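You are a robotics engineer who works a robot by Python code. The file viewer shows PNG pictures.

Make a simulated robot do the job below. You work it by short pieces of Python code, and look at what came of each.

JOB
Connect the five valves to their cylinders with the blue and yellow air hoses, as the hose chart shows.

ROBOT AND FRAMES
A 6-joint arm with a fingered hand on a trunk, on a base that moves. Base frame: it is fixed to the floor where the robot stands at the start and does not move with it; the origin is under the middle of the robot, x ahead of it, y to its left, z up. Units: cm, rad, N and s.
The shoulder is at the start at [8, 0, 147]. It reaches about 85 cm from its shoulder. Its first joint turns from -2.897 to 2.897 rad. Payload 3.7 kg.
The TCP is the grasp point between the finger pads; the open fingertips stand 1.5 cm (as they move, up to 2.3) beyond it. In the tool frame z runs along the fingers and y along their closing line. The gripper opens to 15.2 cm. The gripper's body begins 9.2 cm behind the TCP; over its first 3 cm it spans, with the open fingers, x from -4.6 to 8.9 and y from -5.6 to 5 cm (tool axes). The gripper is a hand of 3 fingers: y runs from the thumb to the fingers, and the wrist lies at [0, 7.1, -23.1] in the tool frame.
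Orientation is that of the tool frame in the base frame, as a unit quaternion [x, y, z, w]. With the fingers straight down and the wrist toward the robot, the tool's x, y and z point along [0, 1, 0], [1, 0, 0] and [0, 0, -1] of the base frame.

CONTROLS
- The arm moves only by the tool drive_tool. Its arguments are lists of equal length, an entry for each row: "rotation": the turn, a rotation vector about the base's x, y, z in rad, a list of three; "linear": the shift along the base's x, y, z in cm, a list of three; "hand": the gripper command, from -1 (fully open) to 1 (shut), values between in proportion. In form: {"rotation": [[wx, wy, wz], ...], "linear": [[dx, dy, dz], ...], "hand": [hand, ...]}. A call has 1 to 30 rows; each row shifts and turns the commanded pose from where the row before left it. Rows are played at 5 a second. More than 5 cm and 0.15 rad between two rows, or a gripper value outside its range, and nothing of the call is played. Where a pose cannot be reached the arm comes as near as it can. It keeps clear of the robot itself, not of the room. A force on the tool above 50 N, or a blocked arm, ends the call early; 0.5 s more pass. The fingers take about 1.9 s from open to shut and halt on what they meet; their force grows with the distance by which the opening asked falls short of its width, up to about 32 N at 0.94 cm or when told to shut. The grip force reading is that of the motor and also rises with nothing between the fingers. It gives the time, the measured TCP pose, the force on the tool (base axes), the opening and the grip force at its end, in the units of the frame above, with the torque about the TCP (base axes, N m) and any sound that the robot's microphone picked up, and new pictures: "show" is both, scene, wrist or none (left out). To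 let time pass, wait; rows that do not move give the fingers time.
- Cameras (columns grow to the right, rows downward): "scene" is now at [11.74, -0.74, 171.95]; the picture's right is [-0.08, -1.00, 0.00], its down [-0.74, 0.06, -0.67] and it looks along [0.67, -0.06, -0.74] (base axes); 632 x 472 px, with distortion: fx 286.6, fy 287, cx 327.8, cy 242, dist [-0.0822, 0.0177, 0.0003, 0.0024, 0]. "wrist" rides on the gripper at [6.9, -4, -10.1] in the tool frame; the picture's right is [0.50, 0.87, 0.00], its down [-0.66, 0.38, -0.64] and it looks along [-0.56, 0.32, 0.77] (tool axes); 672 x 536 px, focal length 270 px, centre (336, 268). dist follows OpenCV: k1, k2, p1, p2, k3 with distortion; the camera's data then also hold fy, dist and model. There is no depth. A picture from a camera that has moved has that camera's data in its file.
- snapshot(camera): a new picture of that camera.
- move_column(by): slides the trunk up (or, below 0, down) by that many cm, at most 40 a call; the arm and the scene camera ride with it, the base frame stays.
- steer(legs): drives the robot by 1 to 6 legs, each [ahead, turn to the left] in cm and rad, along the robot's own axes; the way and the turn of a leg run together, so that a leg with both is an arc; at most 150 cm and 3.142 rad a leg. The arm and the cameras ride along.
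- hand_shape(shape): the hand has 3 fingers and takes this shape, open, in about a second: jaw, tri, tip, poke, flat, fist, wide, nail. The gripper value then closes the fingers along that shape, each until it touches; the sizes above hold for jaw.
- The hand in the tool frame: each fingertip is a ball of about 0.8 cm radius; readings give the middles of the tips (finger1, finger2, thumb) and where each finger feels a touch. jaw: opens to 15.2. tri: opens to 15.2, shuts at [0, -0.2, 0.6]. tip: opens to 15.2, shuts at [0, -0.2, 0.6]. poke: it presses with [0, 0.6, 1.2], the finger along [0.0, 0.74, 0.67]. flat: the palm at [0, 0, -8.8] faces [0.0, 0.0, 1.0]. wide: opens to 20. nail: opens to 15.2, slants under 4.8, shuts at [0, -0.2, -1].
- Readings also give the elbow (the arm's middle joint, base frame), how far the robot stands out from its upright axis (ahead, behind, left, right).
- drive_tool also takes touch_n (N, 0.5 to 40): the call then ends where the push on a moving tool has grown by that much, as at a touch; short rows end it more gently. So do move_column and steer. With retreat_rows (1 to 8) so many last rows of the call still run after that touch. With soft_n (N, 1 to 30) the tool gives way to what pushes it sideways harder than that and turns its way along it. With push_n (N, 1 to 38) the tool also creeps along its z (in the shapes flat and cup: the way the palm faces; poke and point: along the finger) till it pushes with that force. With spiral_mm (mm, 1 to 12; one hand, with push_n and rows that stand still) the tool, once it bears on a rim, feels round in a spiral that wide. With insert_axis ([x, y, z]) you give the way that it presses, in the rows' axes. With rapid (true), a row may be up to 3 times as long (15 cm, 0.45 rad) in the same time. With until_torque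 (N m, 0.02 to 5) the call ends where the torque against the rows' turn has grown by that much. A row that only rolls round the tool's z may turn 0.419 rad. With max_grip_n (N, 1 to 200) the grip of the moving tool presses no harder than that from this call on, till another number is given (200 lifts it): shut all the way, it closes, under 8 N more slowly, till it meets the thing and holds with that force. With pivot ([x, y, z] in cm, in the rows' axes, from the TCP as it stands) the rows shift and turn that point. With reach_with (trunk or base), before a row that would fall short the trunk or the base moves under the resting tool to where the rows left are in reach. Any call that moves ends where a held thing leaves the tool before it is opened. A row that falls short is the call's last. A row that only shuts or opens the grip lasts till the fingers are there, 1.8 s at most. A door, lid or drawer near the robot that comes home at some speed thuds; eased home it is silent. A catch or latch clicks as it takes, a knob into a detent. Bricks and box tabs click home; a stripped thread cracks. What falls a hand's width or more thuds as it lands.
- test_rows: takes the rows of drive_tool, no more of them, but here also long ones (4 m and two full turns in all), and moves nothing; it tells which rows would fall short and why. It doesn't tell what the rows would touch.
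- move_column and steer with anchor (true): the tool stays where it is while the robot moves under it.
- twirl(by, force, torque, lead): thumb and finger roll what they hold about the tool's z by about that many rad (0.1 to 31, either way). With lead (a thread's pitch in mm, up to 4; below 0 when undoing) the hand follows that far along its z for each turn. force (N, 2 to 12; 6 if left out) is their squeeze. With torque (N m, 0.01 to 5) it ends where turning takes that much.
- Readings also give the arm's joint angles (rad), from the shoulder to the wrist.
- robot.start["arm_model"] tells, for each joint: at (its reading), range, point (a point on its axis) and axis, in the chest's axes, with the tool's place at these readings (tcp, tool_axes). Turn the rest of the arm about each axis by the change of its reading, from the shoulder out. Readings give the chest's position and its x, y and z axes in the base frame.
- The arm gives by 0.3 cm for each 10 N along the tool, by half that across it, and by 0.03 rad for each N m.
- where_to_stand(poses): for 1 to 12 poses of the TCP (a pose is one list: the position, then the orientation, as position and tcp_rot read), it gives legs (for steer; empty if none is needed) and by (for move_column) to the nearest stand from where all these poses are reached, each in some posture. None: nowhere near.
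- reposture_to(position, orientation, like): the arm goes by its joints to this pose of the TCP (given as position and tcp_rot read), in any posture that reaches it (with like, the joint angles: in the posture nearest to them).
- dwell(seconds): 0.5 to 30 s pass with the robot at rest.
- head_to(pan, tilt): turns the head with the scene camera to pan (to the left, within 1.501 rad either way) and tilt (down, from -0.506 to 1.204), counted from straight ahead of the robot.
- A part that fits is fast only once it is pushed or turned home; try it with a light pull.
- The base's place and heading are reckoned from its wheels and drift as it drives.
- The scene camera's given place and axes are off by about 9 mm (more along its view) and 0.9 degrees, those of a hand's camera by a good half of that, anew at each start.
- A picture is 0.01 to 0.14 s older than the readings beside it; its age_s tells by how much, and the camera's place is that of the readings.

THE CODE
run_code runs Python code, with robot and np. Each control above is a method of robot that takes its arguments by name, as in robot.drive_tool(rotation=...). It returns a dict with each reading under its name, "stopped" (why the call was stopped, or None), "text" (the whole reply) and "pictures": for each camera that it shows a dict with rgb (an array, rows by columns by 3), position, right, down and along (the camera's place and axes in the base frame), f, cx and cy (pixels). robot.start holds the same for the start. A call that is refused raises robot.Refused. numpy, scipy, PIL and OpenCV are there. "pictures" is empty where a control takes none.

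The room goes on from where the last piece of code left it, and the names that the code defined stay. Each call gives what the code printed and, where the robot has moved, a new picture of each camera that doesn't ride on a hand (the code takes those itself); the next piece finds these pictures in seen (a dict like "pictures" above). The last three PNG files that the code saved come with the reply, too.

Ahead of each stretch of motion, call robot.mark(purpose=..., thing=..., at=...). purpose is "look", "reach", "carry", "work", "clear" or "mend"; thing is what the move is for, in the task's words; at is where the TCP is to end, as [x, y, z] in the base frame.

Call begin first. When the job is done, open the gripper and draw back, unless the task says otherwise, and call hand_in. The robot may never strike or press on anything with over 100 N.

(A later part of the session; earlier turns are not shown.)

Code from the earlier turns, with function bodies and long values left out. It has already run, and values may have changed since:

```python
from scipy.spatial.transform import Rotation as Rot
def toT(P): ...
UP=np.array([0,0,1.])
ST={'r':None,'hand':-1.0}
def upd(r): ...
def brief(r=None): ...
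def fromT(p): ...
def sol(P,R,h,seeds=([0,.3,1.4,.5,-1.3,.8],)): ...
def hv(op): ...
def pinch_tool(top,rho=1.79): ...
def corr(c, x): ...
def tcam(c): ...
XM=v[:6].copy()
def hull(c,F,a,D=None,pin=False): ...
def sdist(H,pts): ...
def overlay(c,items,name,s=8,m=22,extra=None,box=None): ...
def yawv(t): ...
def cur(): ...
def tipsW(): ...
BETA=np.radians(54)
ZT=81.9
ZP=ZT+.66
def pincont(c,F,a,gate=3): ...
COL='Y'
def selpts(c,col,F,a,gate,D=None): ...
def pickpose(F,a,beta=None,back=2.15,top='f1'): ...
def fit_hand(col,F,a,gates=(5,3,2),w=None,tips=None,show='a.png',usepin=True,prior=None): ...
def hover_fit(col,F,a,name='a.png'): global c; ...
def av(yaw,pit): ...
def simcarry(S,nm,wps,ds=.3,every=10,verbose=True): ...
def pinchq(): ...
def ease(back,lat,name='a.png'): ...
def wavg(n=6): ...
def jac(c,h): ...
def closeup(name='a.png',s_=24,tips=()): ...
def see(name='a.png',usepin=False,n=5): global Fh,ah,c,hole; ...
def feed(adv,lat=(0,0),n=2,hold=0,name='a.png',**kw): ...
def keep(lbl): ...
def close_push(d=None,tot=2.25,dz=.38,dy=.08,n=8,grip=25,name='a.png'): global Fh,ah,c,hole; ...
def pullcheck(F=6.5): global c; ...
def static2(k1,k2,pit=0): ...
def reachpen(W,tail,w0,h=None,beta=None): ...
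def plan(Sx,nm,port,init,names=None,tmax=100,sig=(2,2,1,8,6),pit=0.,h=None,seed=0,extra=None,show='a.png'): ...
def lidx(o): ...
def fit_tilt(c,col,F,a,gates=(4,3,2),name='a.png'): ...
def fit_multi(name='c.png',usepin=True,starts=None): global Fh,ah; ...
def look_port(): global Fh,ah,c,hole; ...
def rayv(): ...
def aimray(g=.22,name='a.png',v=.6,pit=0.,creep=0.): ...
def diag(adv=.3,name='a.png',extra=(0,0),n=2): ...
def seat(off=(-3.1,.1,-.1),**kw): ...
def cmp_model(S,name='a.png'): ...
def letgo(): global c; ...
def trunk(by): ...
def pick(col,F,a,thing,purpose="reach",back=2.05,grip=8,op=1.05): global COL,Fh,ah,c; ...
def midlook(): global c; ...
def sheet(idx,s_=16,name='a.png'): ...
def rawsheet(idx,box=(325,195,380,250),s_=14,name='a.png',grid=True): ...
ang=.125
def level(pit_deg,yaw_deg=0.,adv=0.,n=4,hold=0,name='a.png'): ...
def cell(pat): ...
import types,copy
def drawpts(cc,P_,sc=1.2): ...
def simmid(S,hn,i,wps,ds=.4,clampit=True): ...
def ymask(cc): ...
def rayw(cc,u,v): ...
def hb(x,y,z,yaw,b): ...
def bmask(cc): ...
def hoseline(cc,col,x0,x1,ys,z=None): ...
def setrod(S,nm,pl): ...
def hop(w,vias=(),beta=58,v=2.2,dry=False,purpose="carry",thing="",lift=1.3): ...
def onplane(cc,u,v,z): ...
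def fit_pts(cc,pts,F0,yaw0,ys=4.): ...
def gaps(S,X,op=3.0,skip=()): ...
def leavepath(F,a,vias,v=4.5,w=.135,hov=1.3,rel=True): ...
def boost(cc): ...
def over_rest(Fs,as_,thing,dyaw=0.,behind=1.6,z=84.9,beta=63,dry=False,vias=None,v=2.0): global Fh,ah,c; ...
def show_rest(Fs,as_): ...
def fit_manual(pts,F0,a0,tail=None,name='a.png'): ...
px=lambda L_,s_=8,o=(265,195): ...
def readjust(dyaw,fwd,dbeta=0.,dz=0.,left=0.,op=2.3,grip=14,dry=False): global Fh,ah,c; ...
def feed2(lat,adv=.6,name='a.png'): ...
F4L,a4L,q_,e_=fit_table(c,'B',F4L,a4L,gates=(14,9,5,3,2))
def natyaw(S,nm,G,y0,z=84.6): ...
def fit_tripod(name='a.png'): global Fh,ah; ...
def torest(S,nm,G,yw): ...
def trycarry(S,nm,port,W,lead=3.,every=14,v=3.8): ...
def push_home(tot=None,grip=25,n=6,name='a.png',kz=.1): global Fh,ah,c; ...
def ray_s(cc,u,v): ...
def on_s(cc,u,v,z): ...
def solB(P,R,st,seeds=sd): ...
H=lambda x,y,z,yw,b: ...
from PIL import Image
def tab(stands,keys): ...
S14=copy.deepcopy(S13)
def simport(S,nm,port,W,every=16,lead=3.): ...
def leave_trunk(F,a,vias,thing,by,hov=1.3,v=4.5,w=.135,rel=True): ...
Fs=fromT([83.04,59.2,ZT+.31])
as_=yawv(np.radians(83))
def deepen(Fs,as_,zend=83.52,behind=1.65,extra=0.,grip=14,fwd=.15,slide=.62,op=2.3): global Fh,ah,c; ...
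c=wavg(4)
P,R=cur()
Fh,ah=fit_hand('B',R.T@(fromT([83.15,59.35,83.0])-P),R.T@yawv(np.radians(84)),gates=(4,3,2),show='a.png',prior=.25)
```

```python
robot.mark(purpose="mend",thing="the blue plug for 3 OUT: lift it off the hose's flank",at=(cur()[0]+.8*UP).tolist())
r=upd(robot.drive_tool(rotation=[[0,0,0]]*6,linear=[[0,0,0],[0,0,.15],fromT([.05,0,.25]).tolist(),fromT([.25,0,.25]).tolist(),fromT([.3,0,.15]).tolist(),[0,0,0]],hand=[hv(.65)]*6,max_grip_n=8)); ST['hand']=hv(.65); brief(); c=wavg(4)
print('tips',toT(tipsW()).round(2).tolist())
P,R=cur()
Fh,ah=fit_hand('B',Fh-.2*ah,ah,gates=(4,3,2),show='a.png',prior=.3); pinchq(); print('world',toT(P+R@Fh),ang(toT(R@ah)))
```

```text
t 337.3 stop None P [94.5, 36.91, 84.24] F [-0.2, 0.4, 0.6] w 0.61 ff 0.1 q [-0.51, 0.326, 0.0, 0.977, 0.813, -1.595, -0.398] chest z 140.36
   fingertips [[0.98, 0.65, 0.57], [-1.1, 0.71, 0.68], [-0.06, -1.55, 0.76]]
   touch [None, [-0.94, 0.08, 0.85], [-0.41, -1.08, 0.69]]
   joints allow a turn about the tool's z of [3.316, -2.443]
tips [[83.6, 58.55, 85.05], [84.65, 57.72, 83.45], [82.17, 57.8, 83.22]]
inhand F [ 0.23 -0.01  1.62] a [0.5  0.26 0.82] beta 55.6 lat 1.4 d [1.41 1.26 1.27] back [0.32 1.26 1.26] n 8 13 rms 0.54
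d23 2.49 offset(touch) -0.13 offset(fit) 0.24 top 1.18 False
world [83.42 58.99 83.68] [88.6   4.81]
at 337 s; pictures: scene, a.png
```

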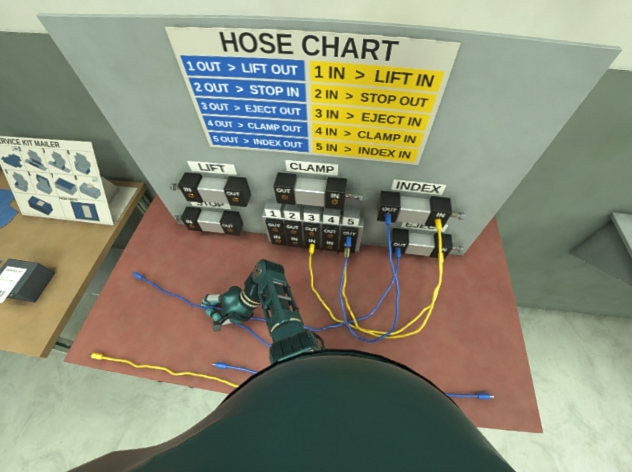

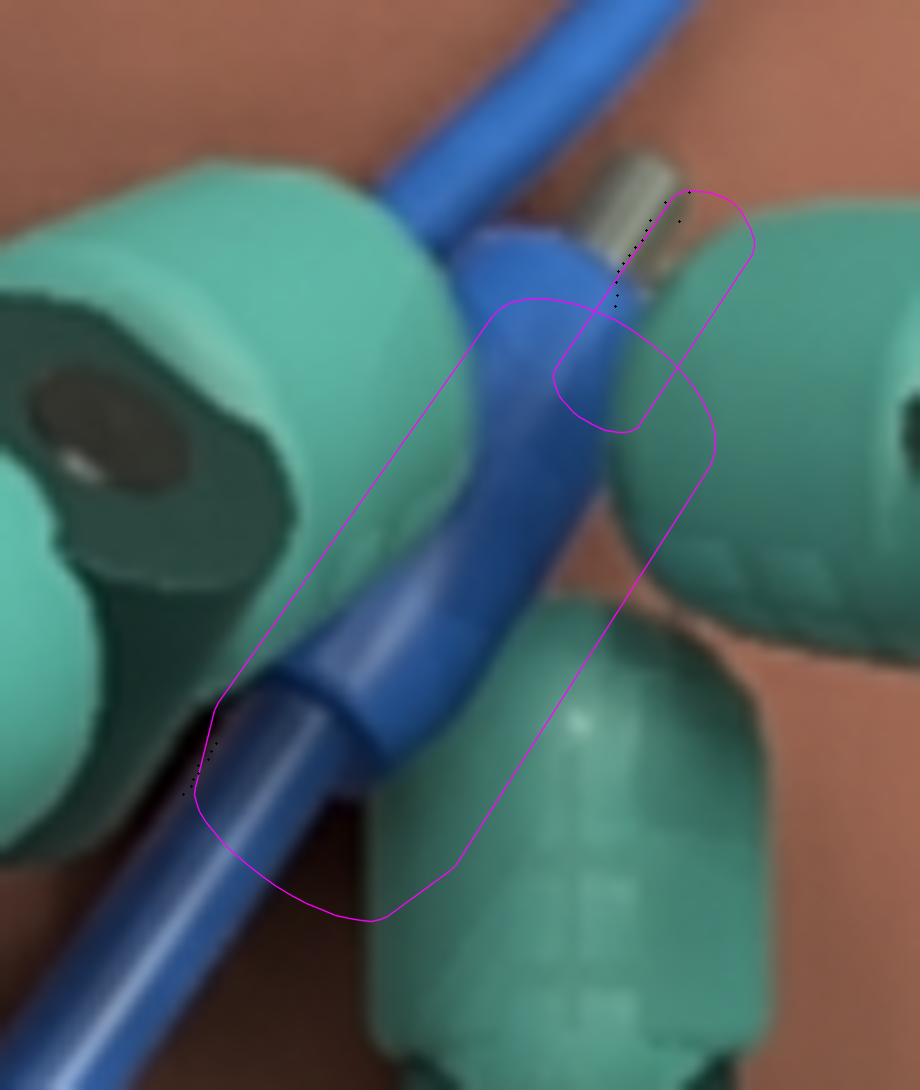

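```python
fit_multi('a.png',starts=[(R.T@(fromT([83.3,59.6,82.8])-P),R.T@yawv(np.radians(y_))) for y_ in (84,90)]); pinchq(); print('world',toT(P+R@Fh),ang(toT(R@ah)))
print(hoseline(c,'B',80,86,[60,60.5,61,62,63,64,65,66,67,68,69,70]))
```

```text
inhand F [0.26 0.08 2.28] a [0.67 0.36 0.65] beta 40.5 lat 1.1 d [1.89 1.36 1.36] back [0.42 1.72 1.79] n 56 9 rms 0.51
d23 2.49 offset(touch) -0.12 offset(fit) -0.55 top 1.18 False
world [83.51 59.59 83.41] [88.33 19.89]
[(60, [83.73], [np.float64(2.28)]), (60.5, [83.68], [np.float64(1.94)]), (61, [83.14, 84.28], [np.float64(0.62), np.float64(0.58)]), (62, [83.33], [np.float64(0.64)]), (63, [83.44], [np.float64(0.66)]), (64, [83.58], [np.float64(0.62)]), (65, [83.84], [np.float64(0.62)]), (66, [84.29], [np.float64(0.64)]), (67, [84.74], [np.float64(0.62)]), (68, [85.02], [np.float64(0.62)]), (69, [85.3], [np.float64(0.62)]), (70, [85.51], [np.float64(0.68)])]
at 337 s; pictures: a.png
```

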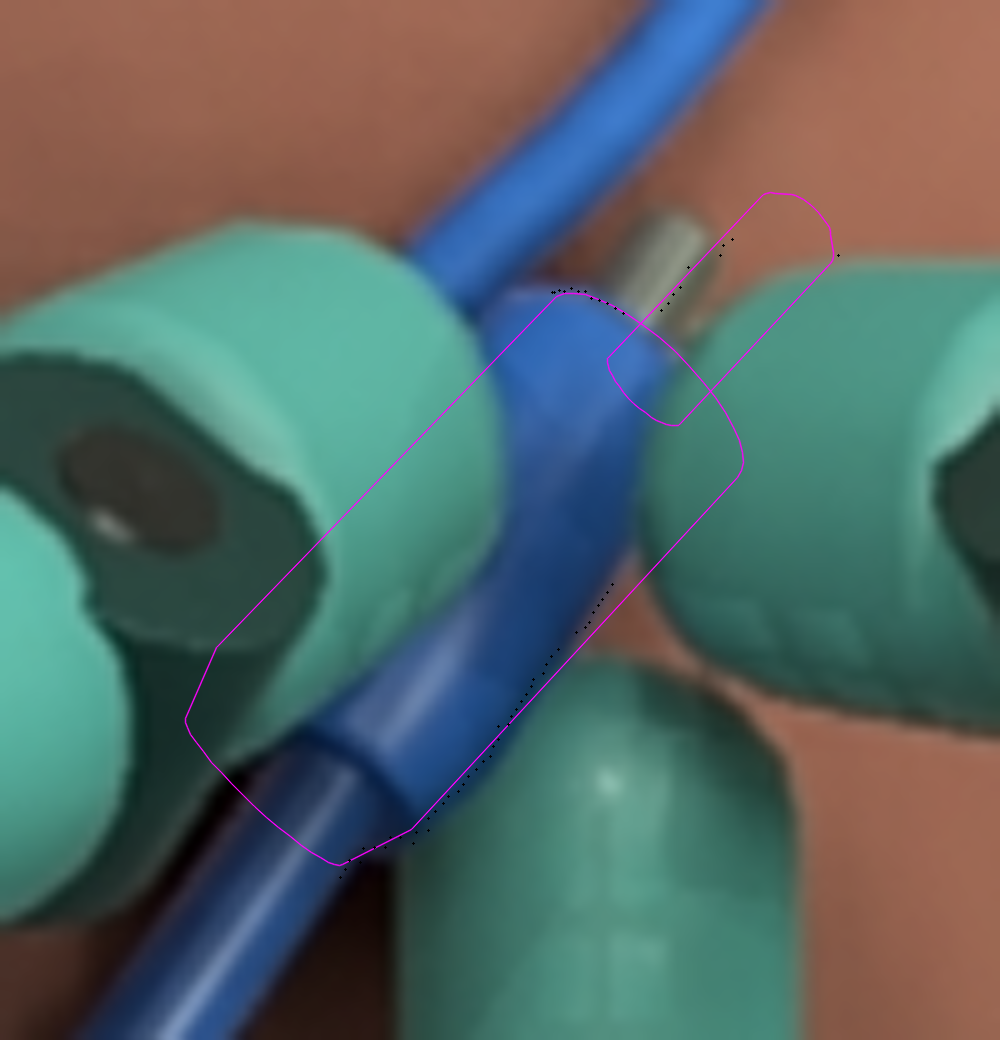

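```python
def fit_grid(F0,yaws,name='a.png',dys=(-.3,0,.3),dzs=(0,),dls=(-.15,0,.15),pit=0.):
    global Fh,ah
    import io,contextlib
    P,R=cur(); best=None; cam=corr(tcam(ST['w']),XM)
    for y_ in yaws:
      a_=fromT(av(y_,pit)); l_=np.cross(UP,a_)
      for d_ in dys:
        for dl in dls:
          for dz in dzs:
            with contextlib.redirect_stdout(io.StringIO()): F1,a1=fit_hand(COL,R.T@(F0+d_*a_+dl*l_+dz*UP-P),R.T@a_,gates=(3,2),show=None,prior=.25)
            q=selpts(cam,COL,F1,a1,2); qp=pincont(cam,F1,a1,2)
            sc=((np.abs(sdist(hull(cam,F1,a1)[1],q))<.7).sum() if len(q) else 0)+((np.abs(sdist(hull(cam,F1,a1,pin=True)[1],qp))<.7).sum() if len(qp) else 0)
            if best is None or sc>best[0]: best=(sc,F1,a1)
    Fh,ah=fit_hand(COL,best[1],best[2],gates=(2,),show=name,prior=.25); pinchq(); print('world',toT(P+R@Fh),ang(toT(R@ah)))
fit_grid(fromT([83.4,59.9,82.85]),(87,93))
```

```text
inhand F [-0.15 -0.06  2.75] a [0.42 0.27 0.87] beta 60.0 lat -1.4 d [2.25 1.36 1.35] back [1.22 1.98 2.09] n 50 22 rms 0.36
d23 2.49 offset(touch) -0.13 offset(fit) -0.54 top 1.18 False
world [83.6  59.79 82.8 ] [85.8  0.4]
at 337 s; pictures: a.png
```

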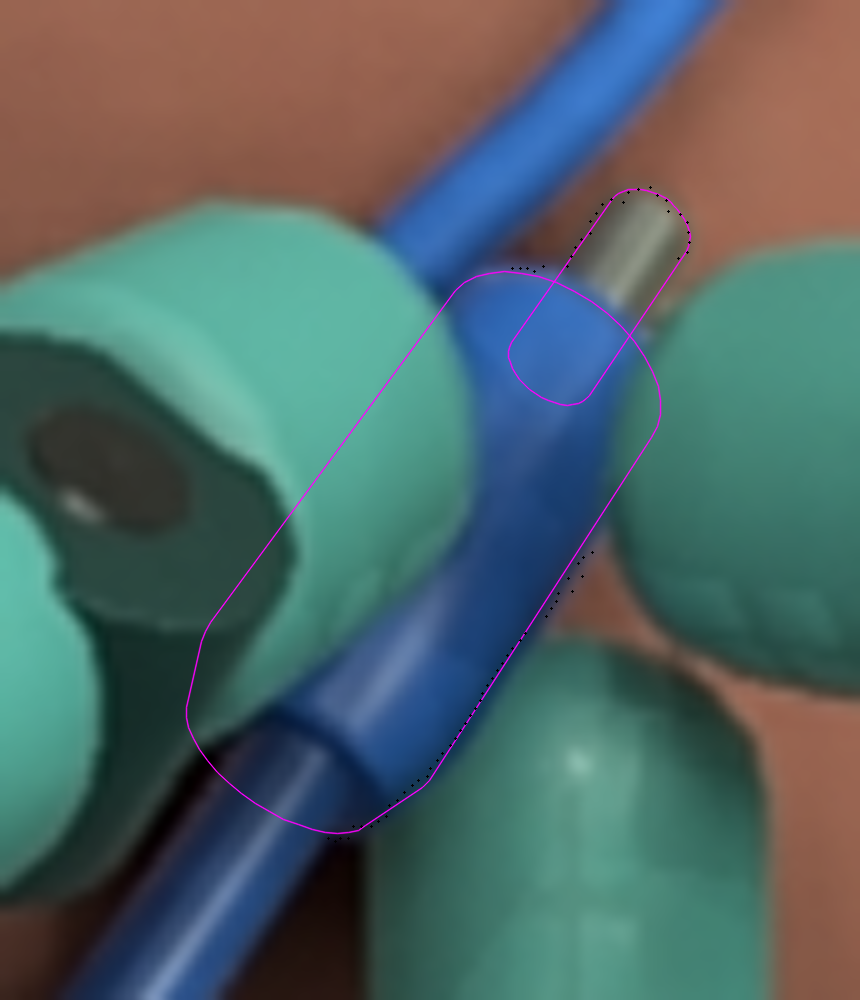

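```python
print(toT(F4L),ang(toT(a4L)))
Sx=torest(S14,'B1L',(83,57.5),87)
S_=copy.deepcopy(Sx)
for yw in (100,110,120):
    S_=copy.deepcopy(Sx); o=simcarry(S_,'B1L',[(76,54.5,85,(87+yw)/2+2,2),(68.4,49.7,84.9,yw,2),(68.4,49.7,84.1,yw,0)],every=12)
    for h_ in (140.3,145.3): print(yw,h_,sol(*H(68.4,49.7,83.6,yw,62),h_,seeds=(np.delete(ST['r']['joint angles'],2),)))
S_.draw('a.png',o[:,:3])
```

```text
[68.37 51.27 82.56] [89.07  0.  ]
   x    y    z  yaw pit | axial left up  Mnose Myaw gap_mm
[[  83   57   86   87    0    1    2  -29  163  -17   22]
 [  79   56   85   91    1   62    3  -21  144  -52   20]
 [  76   55   85   95    2   85    3  -18  129  -63   22]
 [  73   53   85   97    2  110    3  -13   80  -36   25]
 [  70   51   85   99    2  114   10  -13   63  -96   10]
 [  68   50   84  100    0  105   15  -13   54 -123    5]]
100 140.3 [-0.49 -0.1   1.51  0.77 -1.84 -0.5 ]
100 145.3 [-0.49 -0.03  1.24  0.74 -1.69 -0.65]
   x    y    z  yaw pit | axial left up  Mnose Myaw gap_mm
[[ 83  57  86  88   0   1   2 -29 163 -20  22]
 [ 79  56  85  94   1  66   1 -20 144 -49  20]
 [ 76  55  85 100   2  94  -4 -18 135 -27  22]
 [ 73  53  85 104   2 115  -5 -15 125  25  27]
 [ 70  51  85 108   2 112  -3 -14 111 109  10]
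 [ 68  50  84 110   0 105   0 -13  79 137   5]]
110 140.3 [-0.5   0.01  1.4   0.7  -1.94 -0.63]
110 145.3 [-0.5   0.07  1.12  0.66 -1.77 -0.78]
   x    y    z  yaw pit | axial left up  Mnose Myaw gap_mm
[[ 83  57  86  88   0   2   2 -29 163 -22  22]
 [ 79  56  85  96   1  69  -2 -20 145 -42  20]
 [ 76  55  85 105   2  92 -10 -18 134  13  22]
 [ 73  53  85 111   2 104 -13 -16 130 101  27]
 [ 70  51  85 117   2  96 -13 -18 128 154  10]
 [ 68  50  84 120   0  88 -12 -16 105 166   4]]
120 140.3 None
120 145.3 [-0.52  0.19  0.96  0.57 -1.82 -0.92]
at 337 s; pictures: a.png
```

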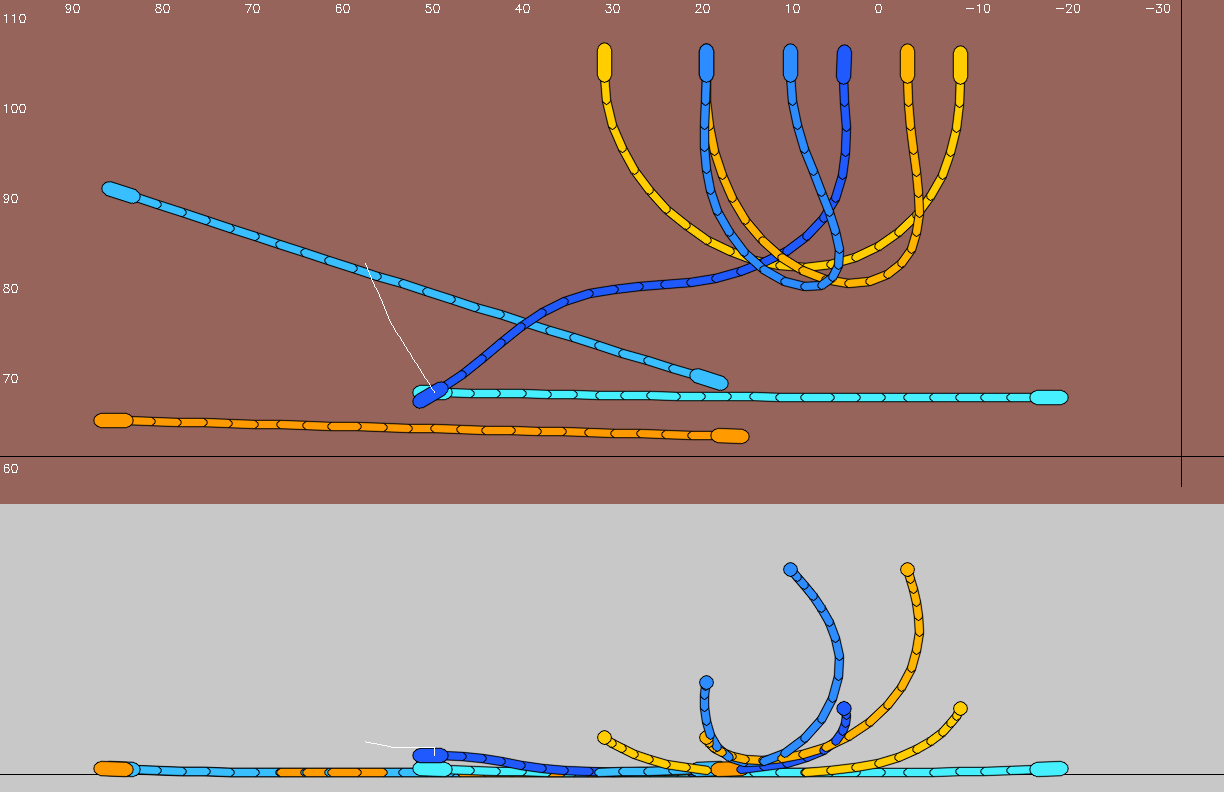

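```python
ZH=ZT+.44
print(hoseline(c,'B',80,86,[61,62,63,64],z=ZH))
P,R=cur(); d=fromT([82.32,57.6,0])-(P+R@np.array([0,0,.6])+R@pinch_tool('f1',1.6)-R@np.array([0,0,.6])); d[2]=0; print(toT(d))
robot.mark(purpose="mend",thing="the blue plug for 3 OUT: centre it on the hose used as a rest",at=(P+d+.85*UP).tolist())
lin=[(.2*UP).tolist(),(.35*UP+.05*d).tolist(),(.3*UP+.3*d).tolist(),(.45*d).tolist(),(.2*d).tolist()]
r=upd(robot.drive_tool(rotation=[[0,0,0]]*5,linear=lin,hand=[ST['hand']]*5)); brief(); c=wavg(4)
print('tips',toT(tipsW()).round(2).tolist())
P,R=cur(); Fh,ah=fit_hand('B',Fh,ah,gates=(4,3,2),show='a.png',prior=.3); pinchq(); print('world',toT(P+R@Fh),ang(toT(R@ah)))
print(hoseline(c,'B',80,86,[60,60.5,61,62,63,64,65],z=ZH))
```

```text
[(61, [83.08], [np.float64(0.62)]), (62, [83.26], [np.float64(0.62)]), (63, [83.38], [np.float64(0.62)]), (64, [83.52], [np.float64(0.62)])]
[-1.15 -0.01  0.  ]
t 338.9 stop None P [93.36, 37.26, 85.3] F [0.1, 0.1, -0.4] w 0.68 ff 0.1 q [-0.524, 0.272, 0.0, 1.094, 0.819, -1.628, -0.342] chest z 140.37
   fingertips [[0.98, 0.65, 0.57], [-1.22, 0.69, 0.69], [0.05, -1.27, 0.75]]
   touch [None, [-1.12, 0.12, 0.76], [-0.41, -0.94, 0.74]]
   joints allow a turn about the tool's z of [3.316, -2.618]
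tips [[82.42, 58.52, 85.93], [83.51, 57.64, 84.23], [81.18, 57.86, 84.31]]
inhand F [-0.16 -0.1   2.71] a [0.43 0.23 0.87] beta 60.7 lat 0.8 d [2.24 1.3  1.3 ] back [1.2  2.03 1.89] n 43 23 rms 0.56
d23 2.34 offset(touch) -0.2 offset(fit) -0.57 top 1.18 False
world [82.39 59.71 83.69] [88.1  -0.27]
[(60, [84.01], [np.float64(0.8)]), (60.5, [83.69], [np.float64(1.44)]), (61, [83.44], [np.float64(1.34)]), (62, [83.16], [np.float64(0.3)]), (63, [83.47], [np.float64(0.64)]), (64, [83.61], [np.float64(0.64)]), (65, [83.9], [np.float64(0.66)])]
at 339 s; pictures: scene, a.png
```

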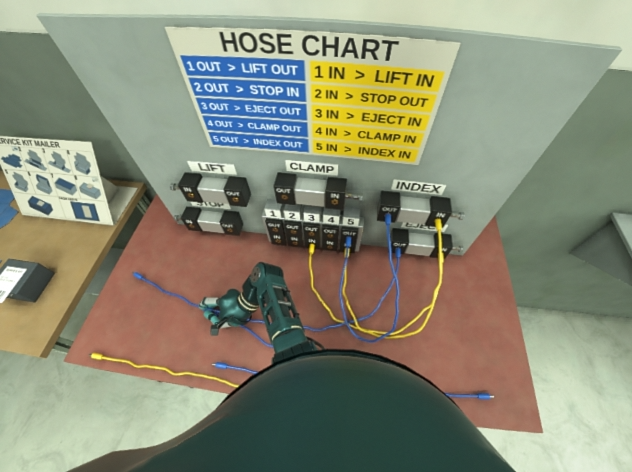

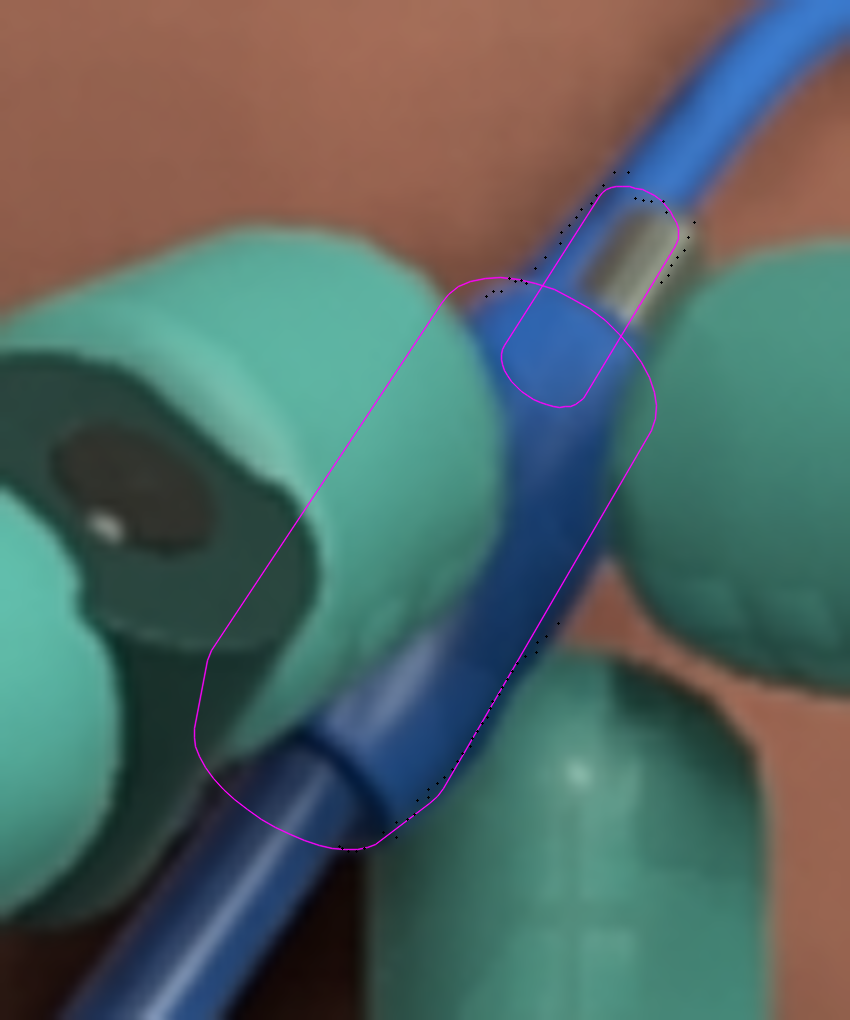

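```python
lin=[[0,0,-.2],[0,0,-.15],[0,0,-.05],[0,0,-.45],[0,0,-.4],[0,0,-.2],[0,0,-.15],[0,0,-.1],[0,0,0],[0,0,0]]
hand=[ST['hand']]*2+[hv(2.0)]*4+[hv(1.05)]*4
r=upd(robot.drive_tool(rotation=[[0,0,0]]*len(lin),linear=lin,hand=hand,max_grip_n=8)); ST['hand']=hv(1.05); brief(); c=wavg(4)
print('tips',toT(tipsW()).round(2).tolist())
fit_grid(fromT([82.45,59.7,83.25]),(86,),dys=(-.2,.2),dls=(-.2,0,.2),dzs=(0,-.45))
```

```text
t 341.4 stop None P [93.34, 37.24, 83.92] F [-0.9, -0.8, 9.8] w 1.75 ff 8.4 q [-0.522, 0.298, 0.0, 0.998, 0.82, -1.578, -0.401] chest z 140.35
   mean force [-0.96, -0.78, 8.98]
   fingertips [[0.32, 0.21, 0.03], [-1.1, 0.61, 0.29], [-0.07, -1.61, 0.51]]
   touch [None, [-0.86, 0.07, 0.52], [-0.42, -1.16, 0.61]]
   joints allow a turn about the tool's z of [3.491, -2.618]
tips [[82.47, 57.71, 84.24], [83.51, 57.38, 83.22], [81.08, 57.59, 82.92]]
inhand F [-0.15 -0.08  2.55] a [0.4  0.28 0.87] beta 61.1 lat -2.2 d [1.7  1.34 1.34] back [1.93 2.16 2.17] n 25 28 rms 0.29
d23 2.46 offset(touch) -0.14 offset(fit) -0.53 top 0.38 False
world [82.55 59.63 82.53] [85.08 -0.2 ]
at 341 s; pictures: scene, a.png
```

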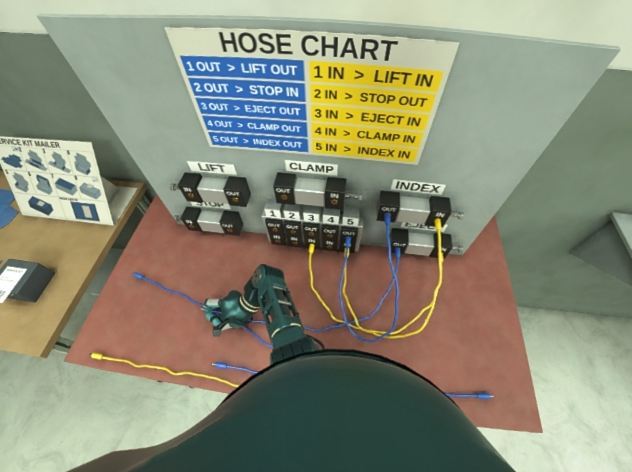

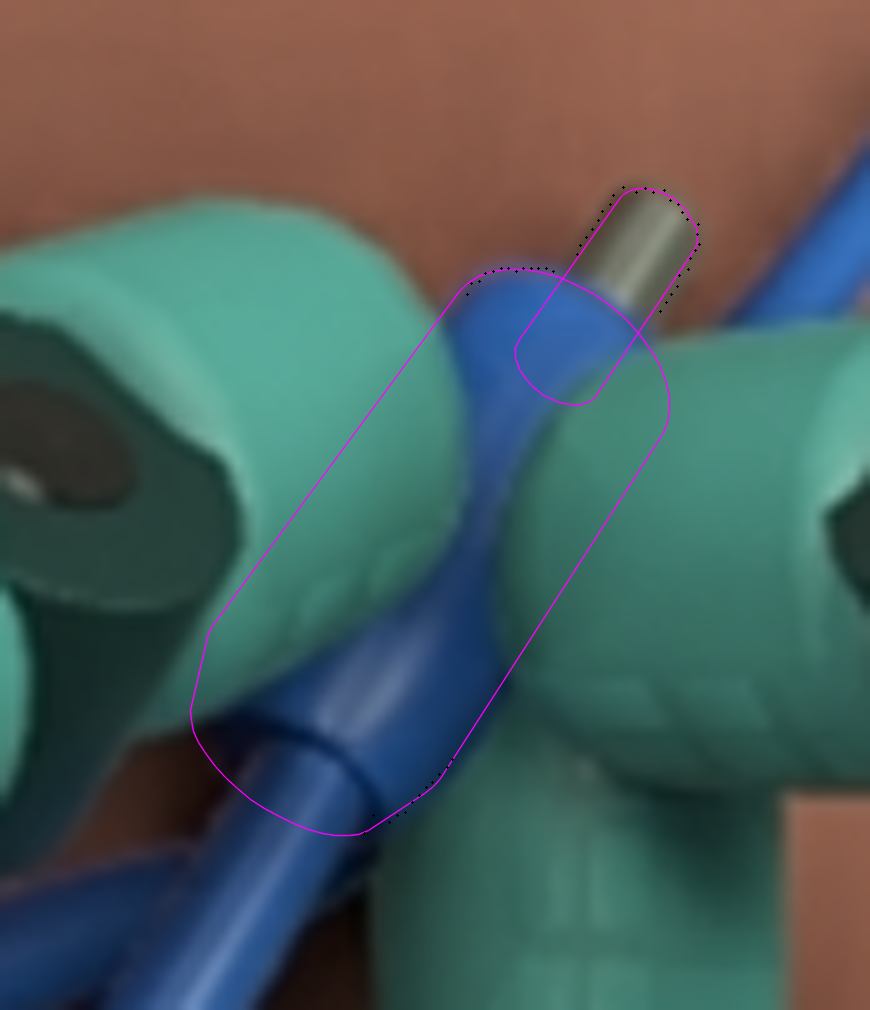

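```python
P,R=cur(); d=fromT([-2.3,-.3,0])
robot.mark(purpose="mend",thing="the blue plug for 3 OUT: onto free table for a new pinch",at=(P+d+.4*UP).tolist())
lin=[(.3*UP).tolist(),(.35*UP+.05*d).tolist(),(.15*UP+.35*d).tolist(),(.4*d).tolist(),(.2*d-.1*UP).tolist()]
r=upd(robot.drive_tool(rotation=[[0,0,0]]*5,linear=lin,hand=[ST['hand']]*5)); brief(); c=wavg(4)
print('tips',toT(tipsW()).round(2).tolist())
fit_grid(fromT([80.2,59.35,82.8]),(86,91),dys=(-.2,.2),dls=(-.2,0,.2),dzs=(0,))
Image.fromarray(boost(c)['rgb']).save('b.png')
```

```text
t 342.8 stop None P [91.03, 37.53, 84.29] F [0.2, 0.8, -0.2] w 1.69 ff 8.3 q [-0.55, 0.211, 0.0, 1.15, 0.826, -1.604, -0.332] chest z 140.25
   fingertips [[0.27, 0.24, 0.08], [-1.05, 0.67, 0.41], [-0.06, -1.49, 0.56]]
   touch [None, [-1.05, 0.14, 0.49], [-0.41, -1.18, 0.67]]
   joints allow a turn about the tool's z of [4.014, -3.84]
tips [[80.1, 57.46, 84.57], [81.12, 57.24, 83.59], [78.75, 57.37, 83.33]]
inhand F [-0.21 -0.11  2.48] a [0.43 0.26 0.87] beta 60.0 lat -0.7 d [1.71 1.34 1.33] back [1.79 1.95 1.96] n 28 30 rms 0.34
d23 2.38 offset(touch) -0.23 offset(fit) -0.61 top 0.36 False
world [80.11 59.26 82.87] [86.61  0.37]
at 343 s; pictures: scene, a.png, b.png
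```

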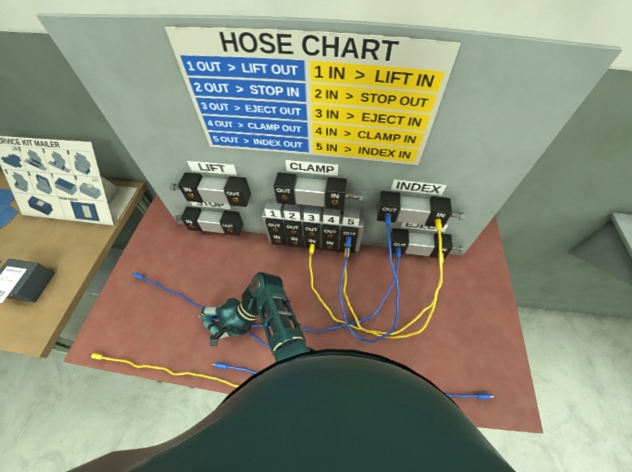

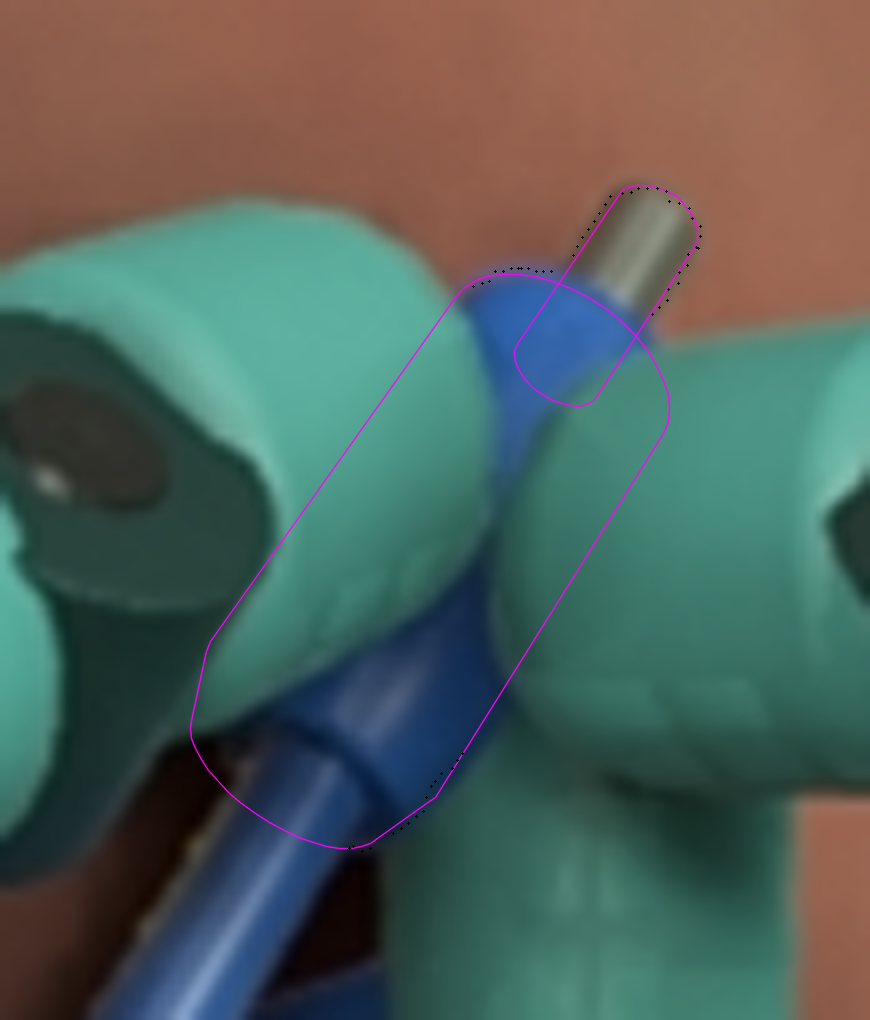

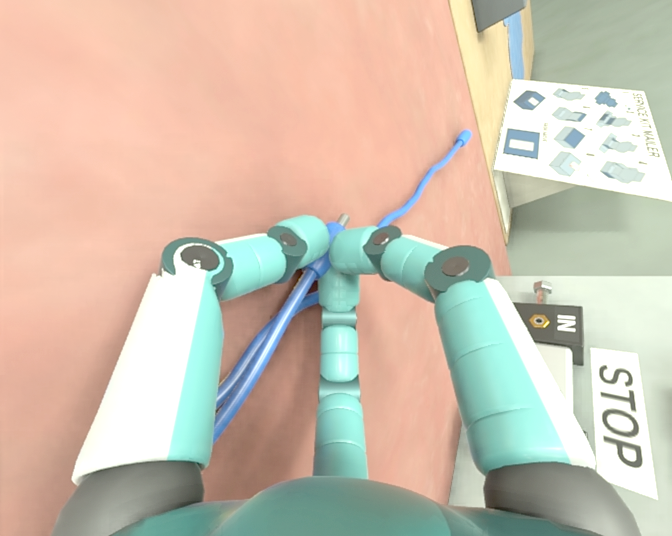

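```python
def repinch(F,a,press=.7,grip=8,op=1.05,back=2.0,drop=.5):
    global c
    Pg,Rg=pickpose(F,a,back=back); P,R=cur(); d=Pg+drop*UP-P; rv=Rot.from_matrix(Rg@R.T).as_rotvec(); n=3
    wt=(.3,.4,.3); lin=[(d*k).tolist() for k in wt]+[[0,0,-drop*.3],[0,0,-drop*.7]]+[[0,0,-press*k] for k in (.3,.3,.25,.15)]+[[0,0,0]]*2
    rot=[(rv*k).tolist() for k in wt]+[[0,0,0]]*8
    r=upd(robot.drive_tool(rotation=rot,linear=lin,hand=[ST['hand']]*3+[hv(2.4)]*2+[hv(2.0)]+[hv(op)]*5,max_grip_n=grip)); ST['hand']=hv(op); brief()
    c=wavg(4); print('tips',toT(tipsW()).round(2).tolist())
F=fromT([77.35,58.55,ZP]); a=yawv(np.radians(92))
robot.mark(purpose="mend",thing="the blue plug for 3 OUT: renew the pinch",at=pickpose(F,a)[0].tolist())
repinch(F,a)
fit_grid(F+.1*UP,(88,94),dys=(-.3,0,.3),dls=(0,),dzs=(0,))
```

```text
t 345.1 stop None P [88.63, 37.38, 83.91] F [-0.7, -1.8, 15.3] w 1.31 ff 8.1 q [-0.606, 0.187, 0.0, 1.246, 0.726, -1.689, -0.251] chest z 140.27
   mean force [-0.19, -2.03, 14.64]
   fingertips [[0.4, 0.23, 0.1], [-1.08, 0.62, 0.46], [0.07, -1.57, 0.61]]
   touch [[0.07, 0.0, 0.92], [-0.95, 0.13, 0.61], [-0.32, -1.16, 0.78]]
   joints allow a turn about the tool's z of [3.142, -2.618]
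tips [[77.76, 56.86, 84.23], [78.86, 56.55, 83.16], [76.4, 56.54, 82.95]]
inhand F [ 0.15 -0.22  2.39] a [0.51 0.21 0.84] beta 56.9 lat 4.0 d [1.63 1.31 1.31] back [1.69 2.05 1.81] n 21 17 rms 0.41
d23 2.48 offset(touch) -0.2 offset(fit) -0.43 top 0.46 True
world [77.48 58.45 82.53] [95.65 -2.72]
at 345 s; pictures: scene, a.png
```

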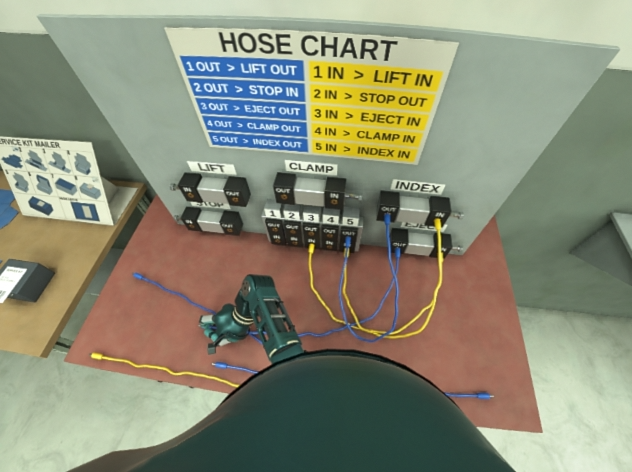

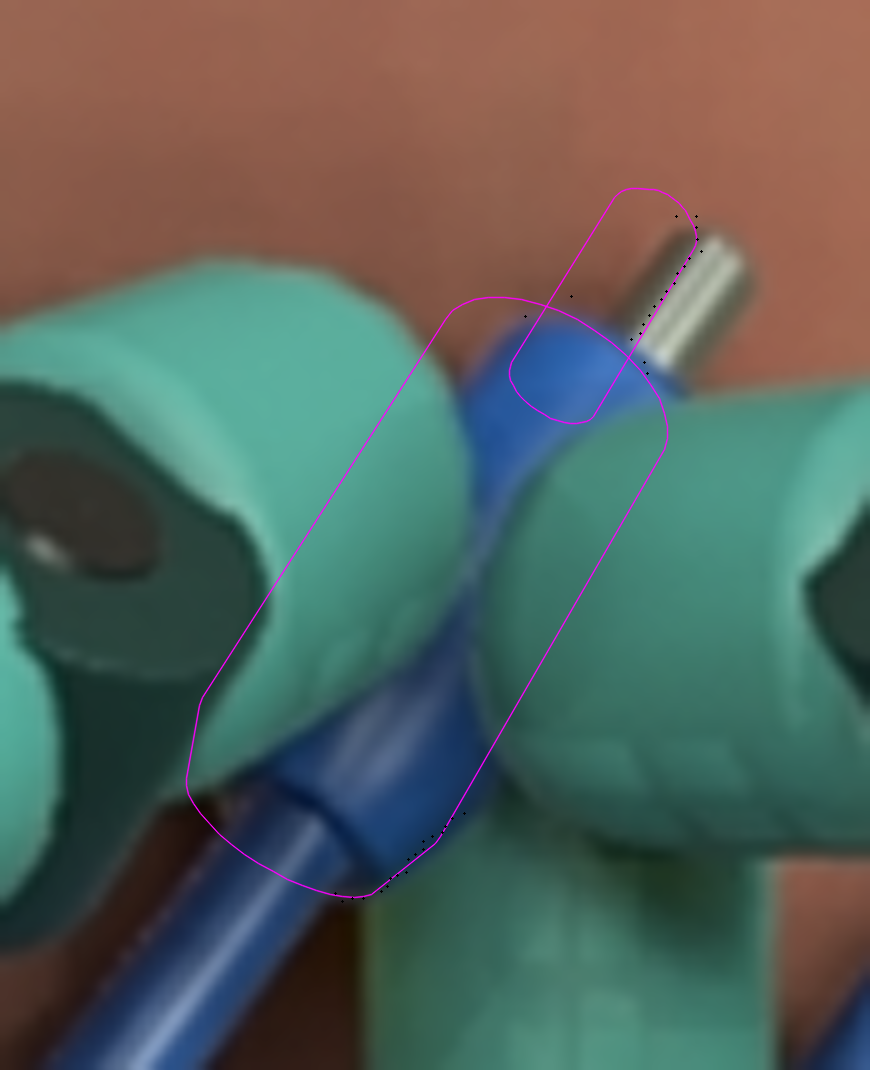

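```python
P,R=cur()
r=upd(robot.drive_tool(rotation=[[0,0,0]]*3,linear=[[0,0,.5],[0,0,.6],[0,0,.4]],hand=[hv(2.6)]*3)); ST['hand']=hv(2.6); brief()
F,a=hover_fit('B',fromT([77.6,58.4,ZP]),yawv(np.radians(89)))
print(hoseline(c,'B',78,87,[52,53,54,55,56,57,58,59,60,61,62]))
```

```text
t 346.2 stop None P [88.29, 37.48, 84.73] F [-0.6, 0.4, 0.4] w 2.76 ff 0.1 q [-0.609, 0.176, 0.0, 1.295, 0.735, -1.728, -0.213] chest z 140.36
   fingertips [[1.81, 1.06, 0.59], [-1.87, 1.12, 0.59], [0.03, -2.23, 0.59]]
   joints allow a turn about the tool's z of [3.142, -2.618]
plug [77.35 58.56 82.56] [-0.06  1.    0.  ] 0.49 114
[(52, [78.18, 79.87], [np.float64(0.38), np.float64(0.68)]), (53, [78.13, 79.99], [np.float64(0.28), np.float64(0.68)]), (54, [78.09, 80.29], [np.float64(0.2), np.float64(0.68)]), (55, [78.07, 80.59], [np.float64(0.16), np.float64(0.24)]), (56, [78.16], [np.float64(0.34)]), (57, [78.27], [np.float64(0.56)]), (58, [78.22, 82.38], [np.float64(0.46), np.float64(0.66)]), (59, [78.17, 82.47], [np.float64(0.36), np.float64(0.68)]), (60, [82.73], [np.float64(0.72)]), (61, [83.05], [np.float64(0.72)]), (62, [83.31], [np.float64(0.76)])]
at 346 s; pictures: scene, a.png
```

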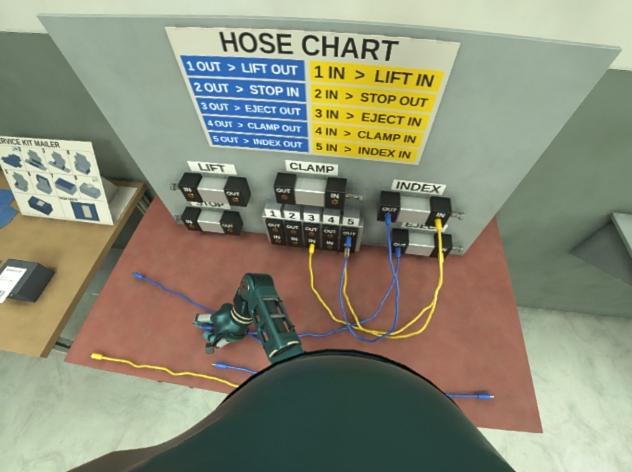

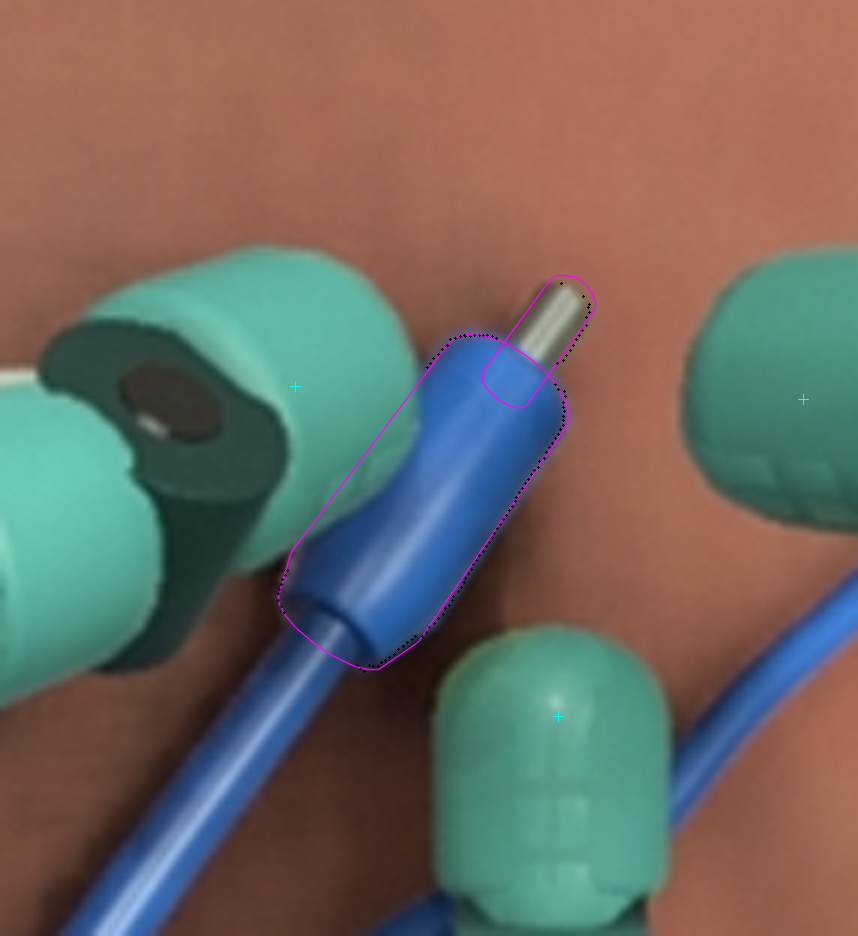

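```python
S14b=copy.deepcopy(Sx); o=simcarry(S14b,'B1L',[(82.5,57.6,83.5,87,0),(80,57.3,83,88,0),(77.5,56.6,82.7,93,0)],verbose=False)
for vi,yw in (([(73,50.5,84.8,100,3),(69.9,46.6,85,106,3)],104),([(73,50.5,84.8,100,3),(70.2,45.3,85,106,3)],104)):
    S_=copy.deepcopy(S14b); o=simcarry(S_,'B1L',[(77.5,56.4,84.2,93,3)]+vi+[(68.4,49.6,84.8,yw,2),(68.4,49.6,84.0,yw,0)],every=8)
    S_.draw('a.png',o[:,:3])
    S2_=copy.deepcopy(S_); S2_.unclamp('B1L')
    for i in range(25): S2_.step()
    print('released',S2_.pose('B1L')[0],ang(S2_.pose('B1L')[1]))
```

```text
x    y    z  yaw pit | axial left up  Mnose Myaw gap_mm
[[  78   57   83   93    1   50  -10  -11   17  102    1]
 [  77   55   84   94    3   83    3  -20  101  -13   13]
 [  75   54   84   96    3  109   -2  -15   80  -18   17]
 [  74   52   85   99    3  111   -8  -14   63  -38   21]
 [  72   50   85  101    3   94   -4  -17   69 -160   21]
 [  71   48   85  104    3   82    0  -21  104 -255   17]
 [  70   47   85  106    3   55    8  -22  101 -272   14]
 [  69   49   85  104    2   15   12  -22   79 -175   11]
 [  68   50   84  104    0   18   10  -21   74 -150    4]]
released [66.39 51.62 82.53] [93.09  0.69]
   x    y    z  yaw pit | axial left up  Mnose Myaw gap_mm
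[[  78   57   83   93    1   50  -10  -12   18  101    1]
 [  77   55   84   94    3   84    3  -20  101  -13   13]
 [  75   54   84   96    3  110   -2  -15   79  -18   17]
 [  74   52   85   99    3  108   -7  -15   63  -44   21]
 [  73   50   85  101    3   89   -2  -18   75 -183   22]
 [  71   48   85  103    3   80    1  -21  112 -279   19]
 [  70   45   85  106    3   84    0  -23  138 -335   16]
 [  69   47   85  105    3   36   12  -22   87 -259   14]
 [  68   50   85  104    2    9   12  -22   78 -158   11]
 [  68   50   84  104    0   15   10  -21   74 -143    4]]
released [66.43 51.58 82.53] [93.81  0.44]
at 346 s; pictures: a.png
```

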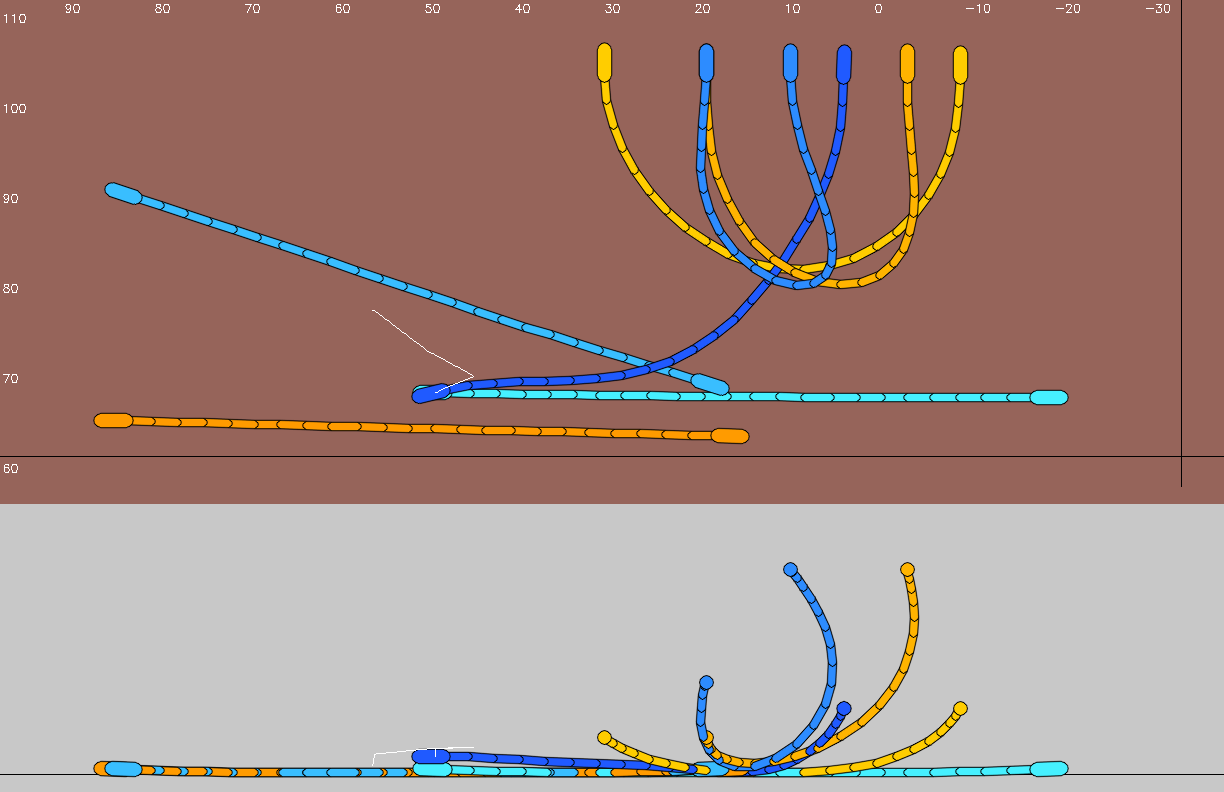

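```python
VI=[(73,50.8,84.8,91,3),(69.2,46.3,85,88,3)]
S14c=copy.deepcopy(S14b); o=simcarry(S14c,'B1L',[(77.5,56.4,84.2,93,3)]+VI+[(68.4,49.6,84.8,90,2),(68.4,49.6,84.0,90,0)],every=8)
B0_=BETA; BETA=np.radians(48)
try: pick('B',F,a,"the loose plug of the blue hose from EJECT OUT, for 3 OUT",purpose="mend",back=2.0)
finally: BETA=B0_
```

```text
x    y    z  yaw pit | axial left up  Mnose Myaw gap_mm
[[  78   57   83   93    1   50  -10  -11   18  101    1]
 [  77   55   84   93    3   82    5  -19   95   -7   14]
 [  75   54   84   92    3  106    5  -15   65  -31   18]
 [  74   52   85   91    3   92    9  -16   58 -117   22]
 [  72   50   85   90    3   78   14  -19   77 -193   20]
 [  71   48   85   89    3   71   20  -21   95 -243   14]
 [  69   46   85   88    3   61   23  -22   99 -251   15]
 [  69   49   85   89    2   19   15  -22   83 -116   12]
 [  68   50   84   90    0   17   12  -21   78  -80    5]]
t 348.1 stop None P [88.46, 37.57, 83.88] F [-0.5, -2.4, 10.2] w 2.19 ff 7.7 q [-0.646, 0.234, 0.0, 1.239, 0.661, -1.766, -0.164] chest z 140.23
   mean force [-0.1, -1.56, 9.58]
   fingertips [[0.71, 0.43, 0.08], [-1.22, 0.67, 0.32], [-0.05, -1.64, 0.32]]
   touch [None, [-0.92, 0.11, 0.49], [-0.4, -1.33, 0.83]]
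   joints allow a turn about the tool's z of [2.967, -2.793]
tips [[77.61, 57.31, 84.42], [78.83, 56.53, 83.11], [76.26, 56.28, 83.0]]
inhand F [0.24 0.16 2.18] a [0.54 0.37 0.76] beta 49.2 lat -2.9 d [1.79 1.35 1.35] back [1.24 2.01 2.23] n 56 12 rms 0.33
d23 2.59 offset(touch) -0.28 offset(fit) -0.4 top 0.83 False
at 348 s; pictures: scene, c.png
```

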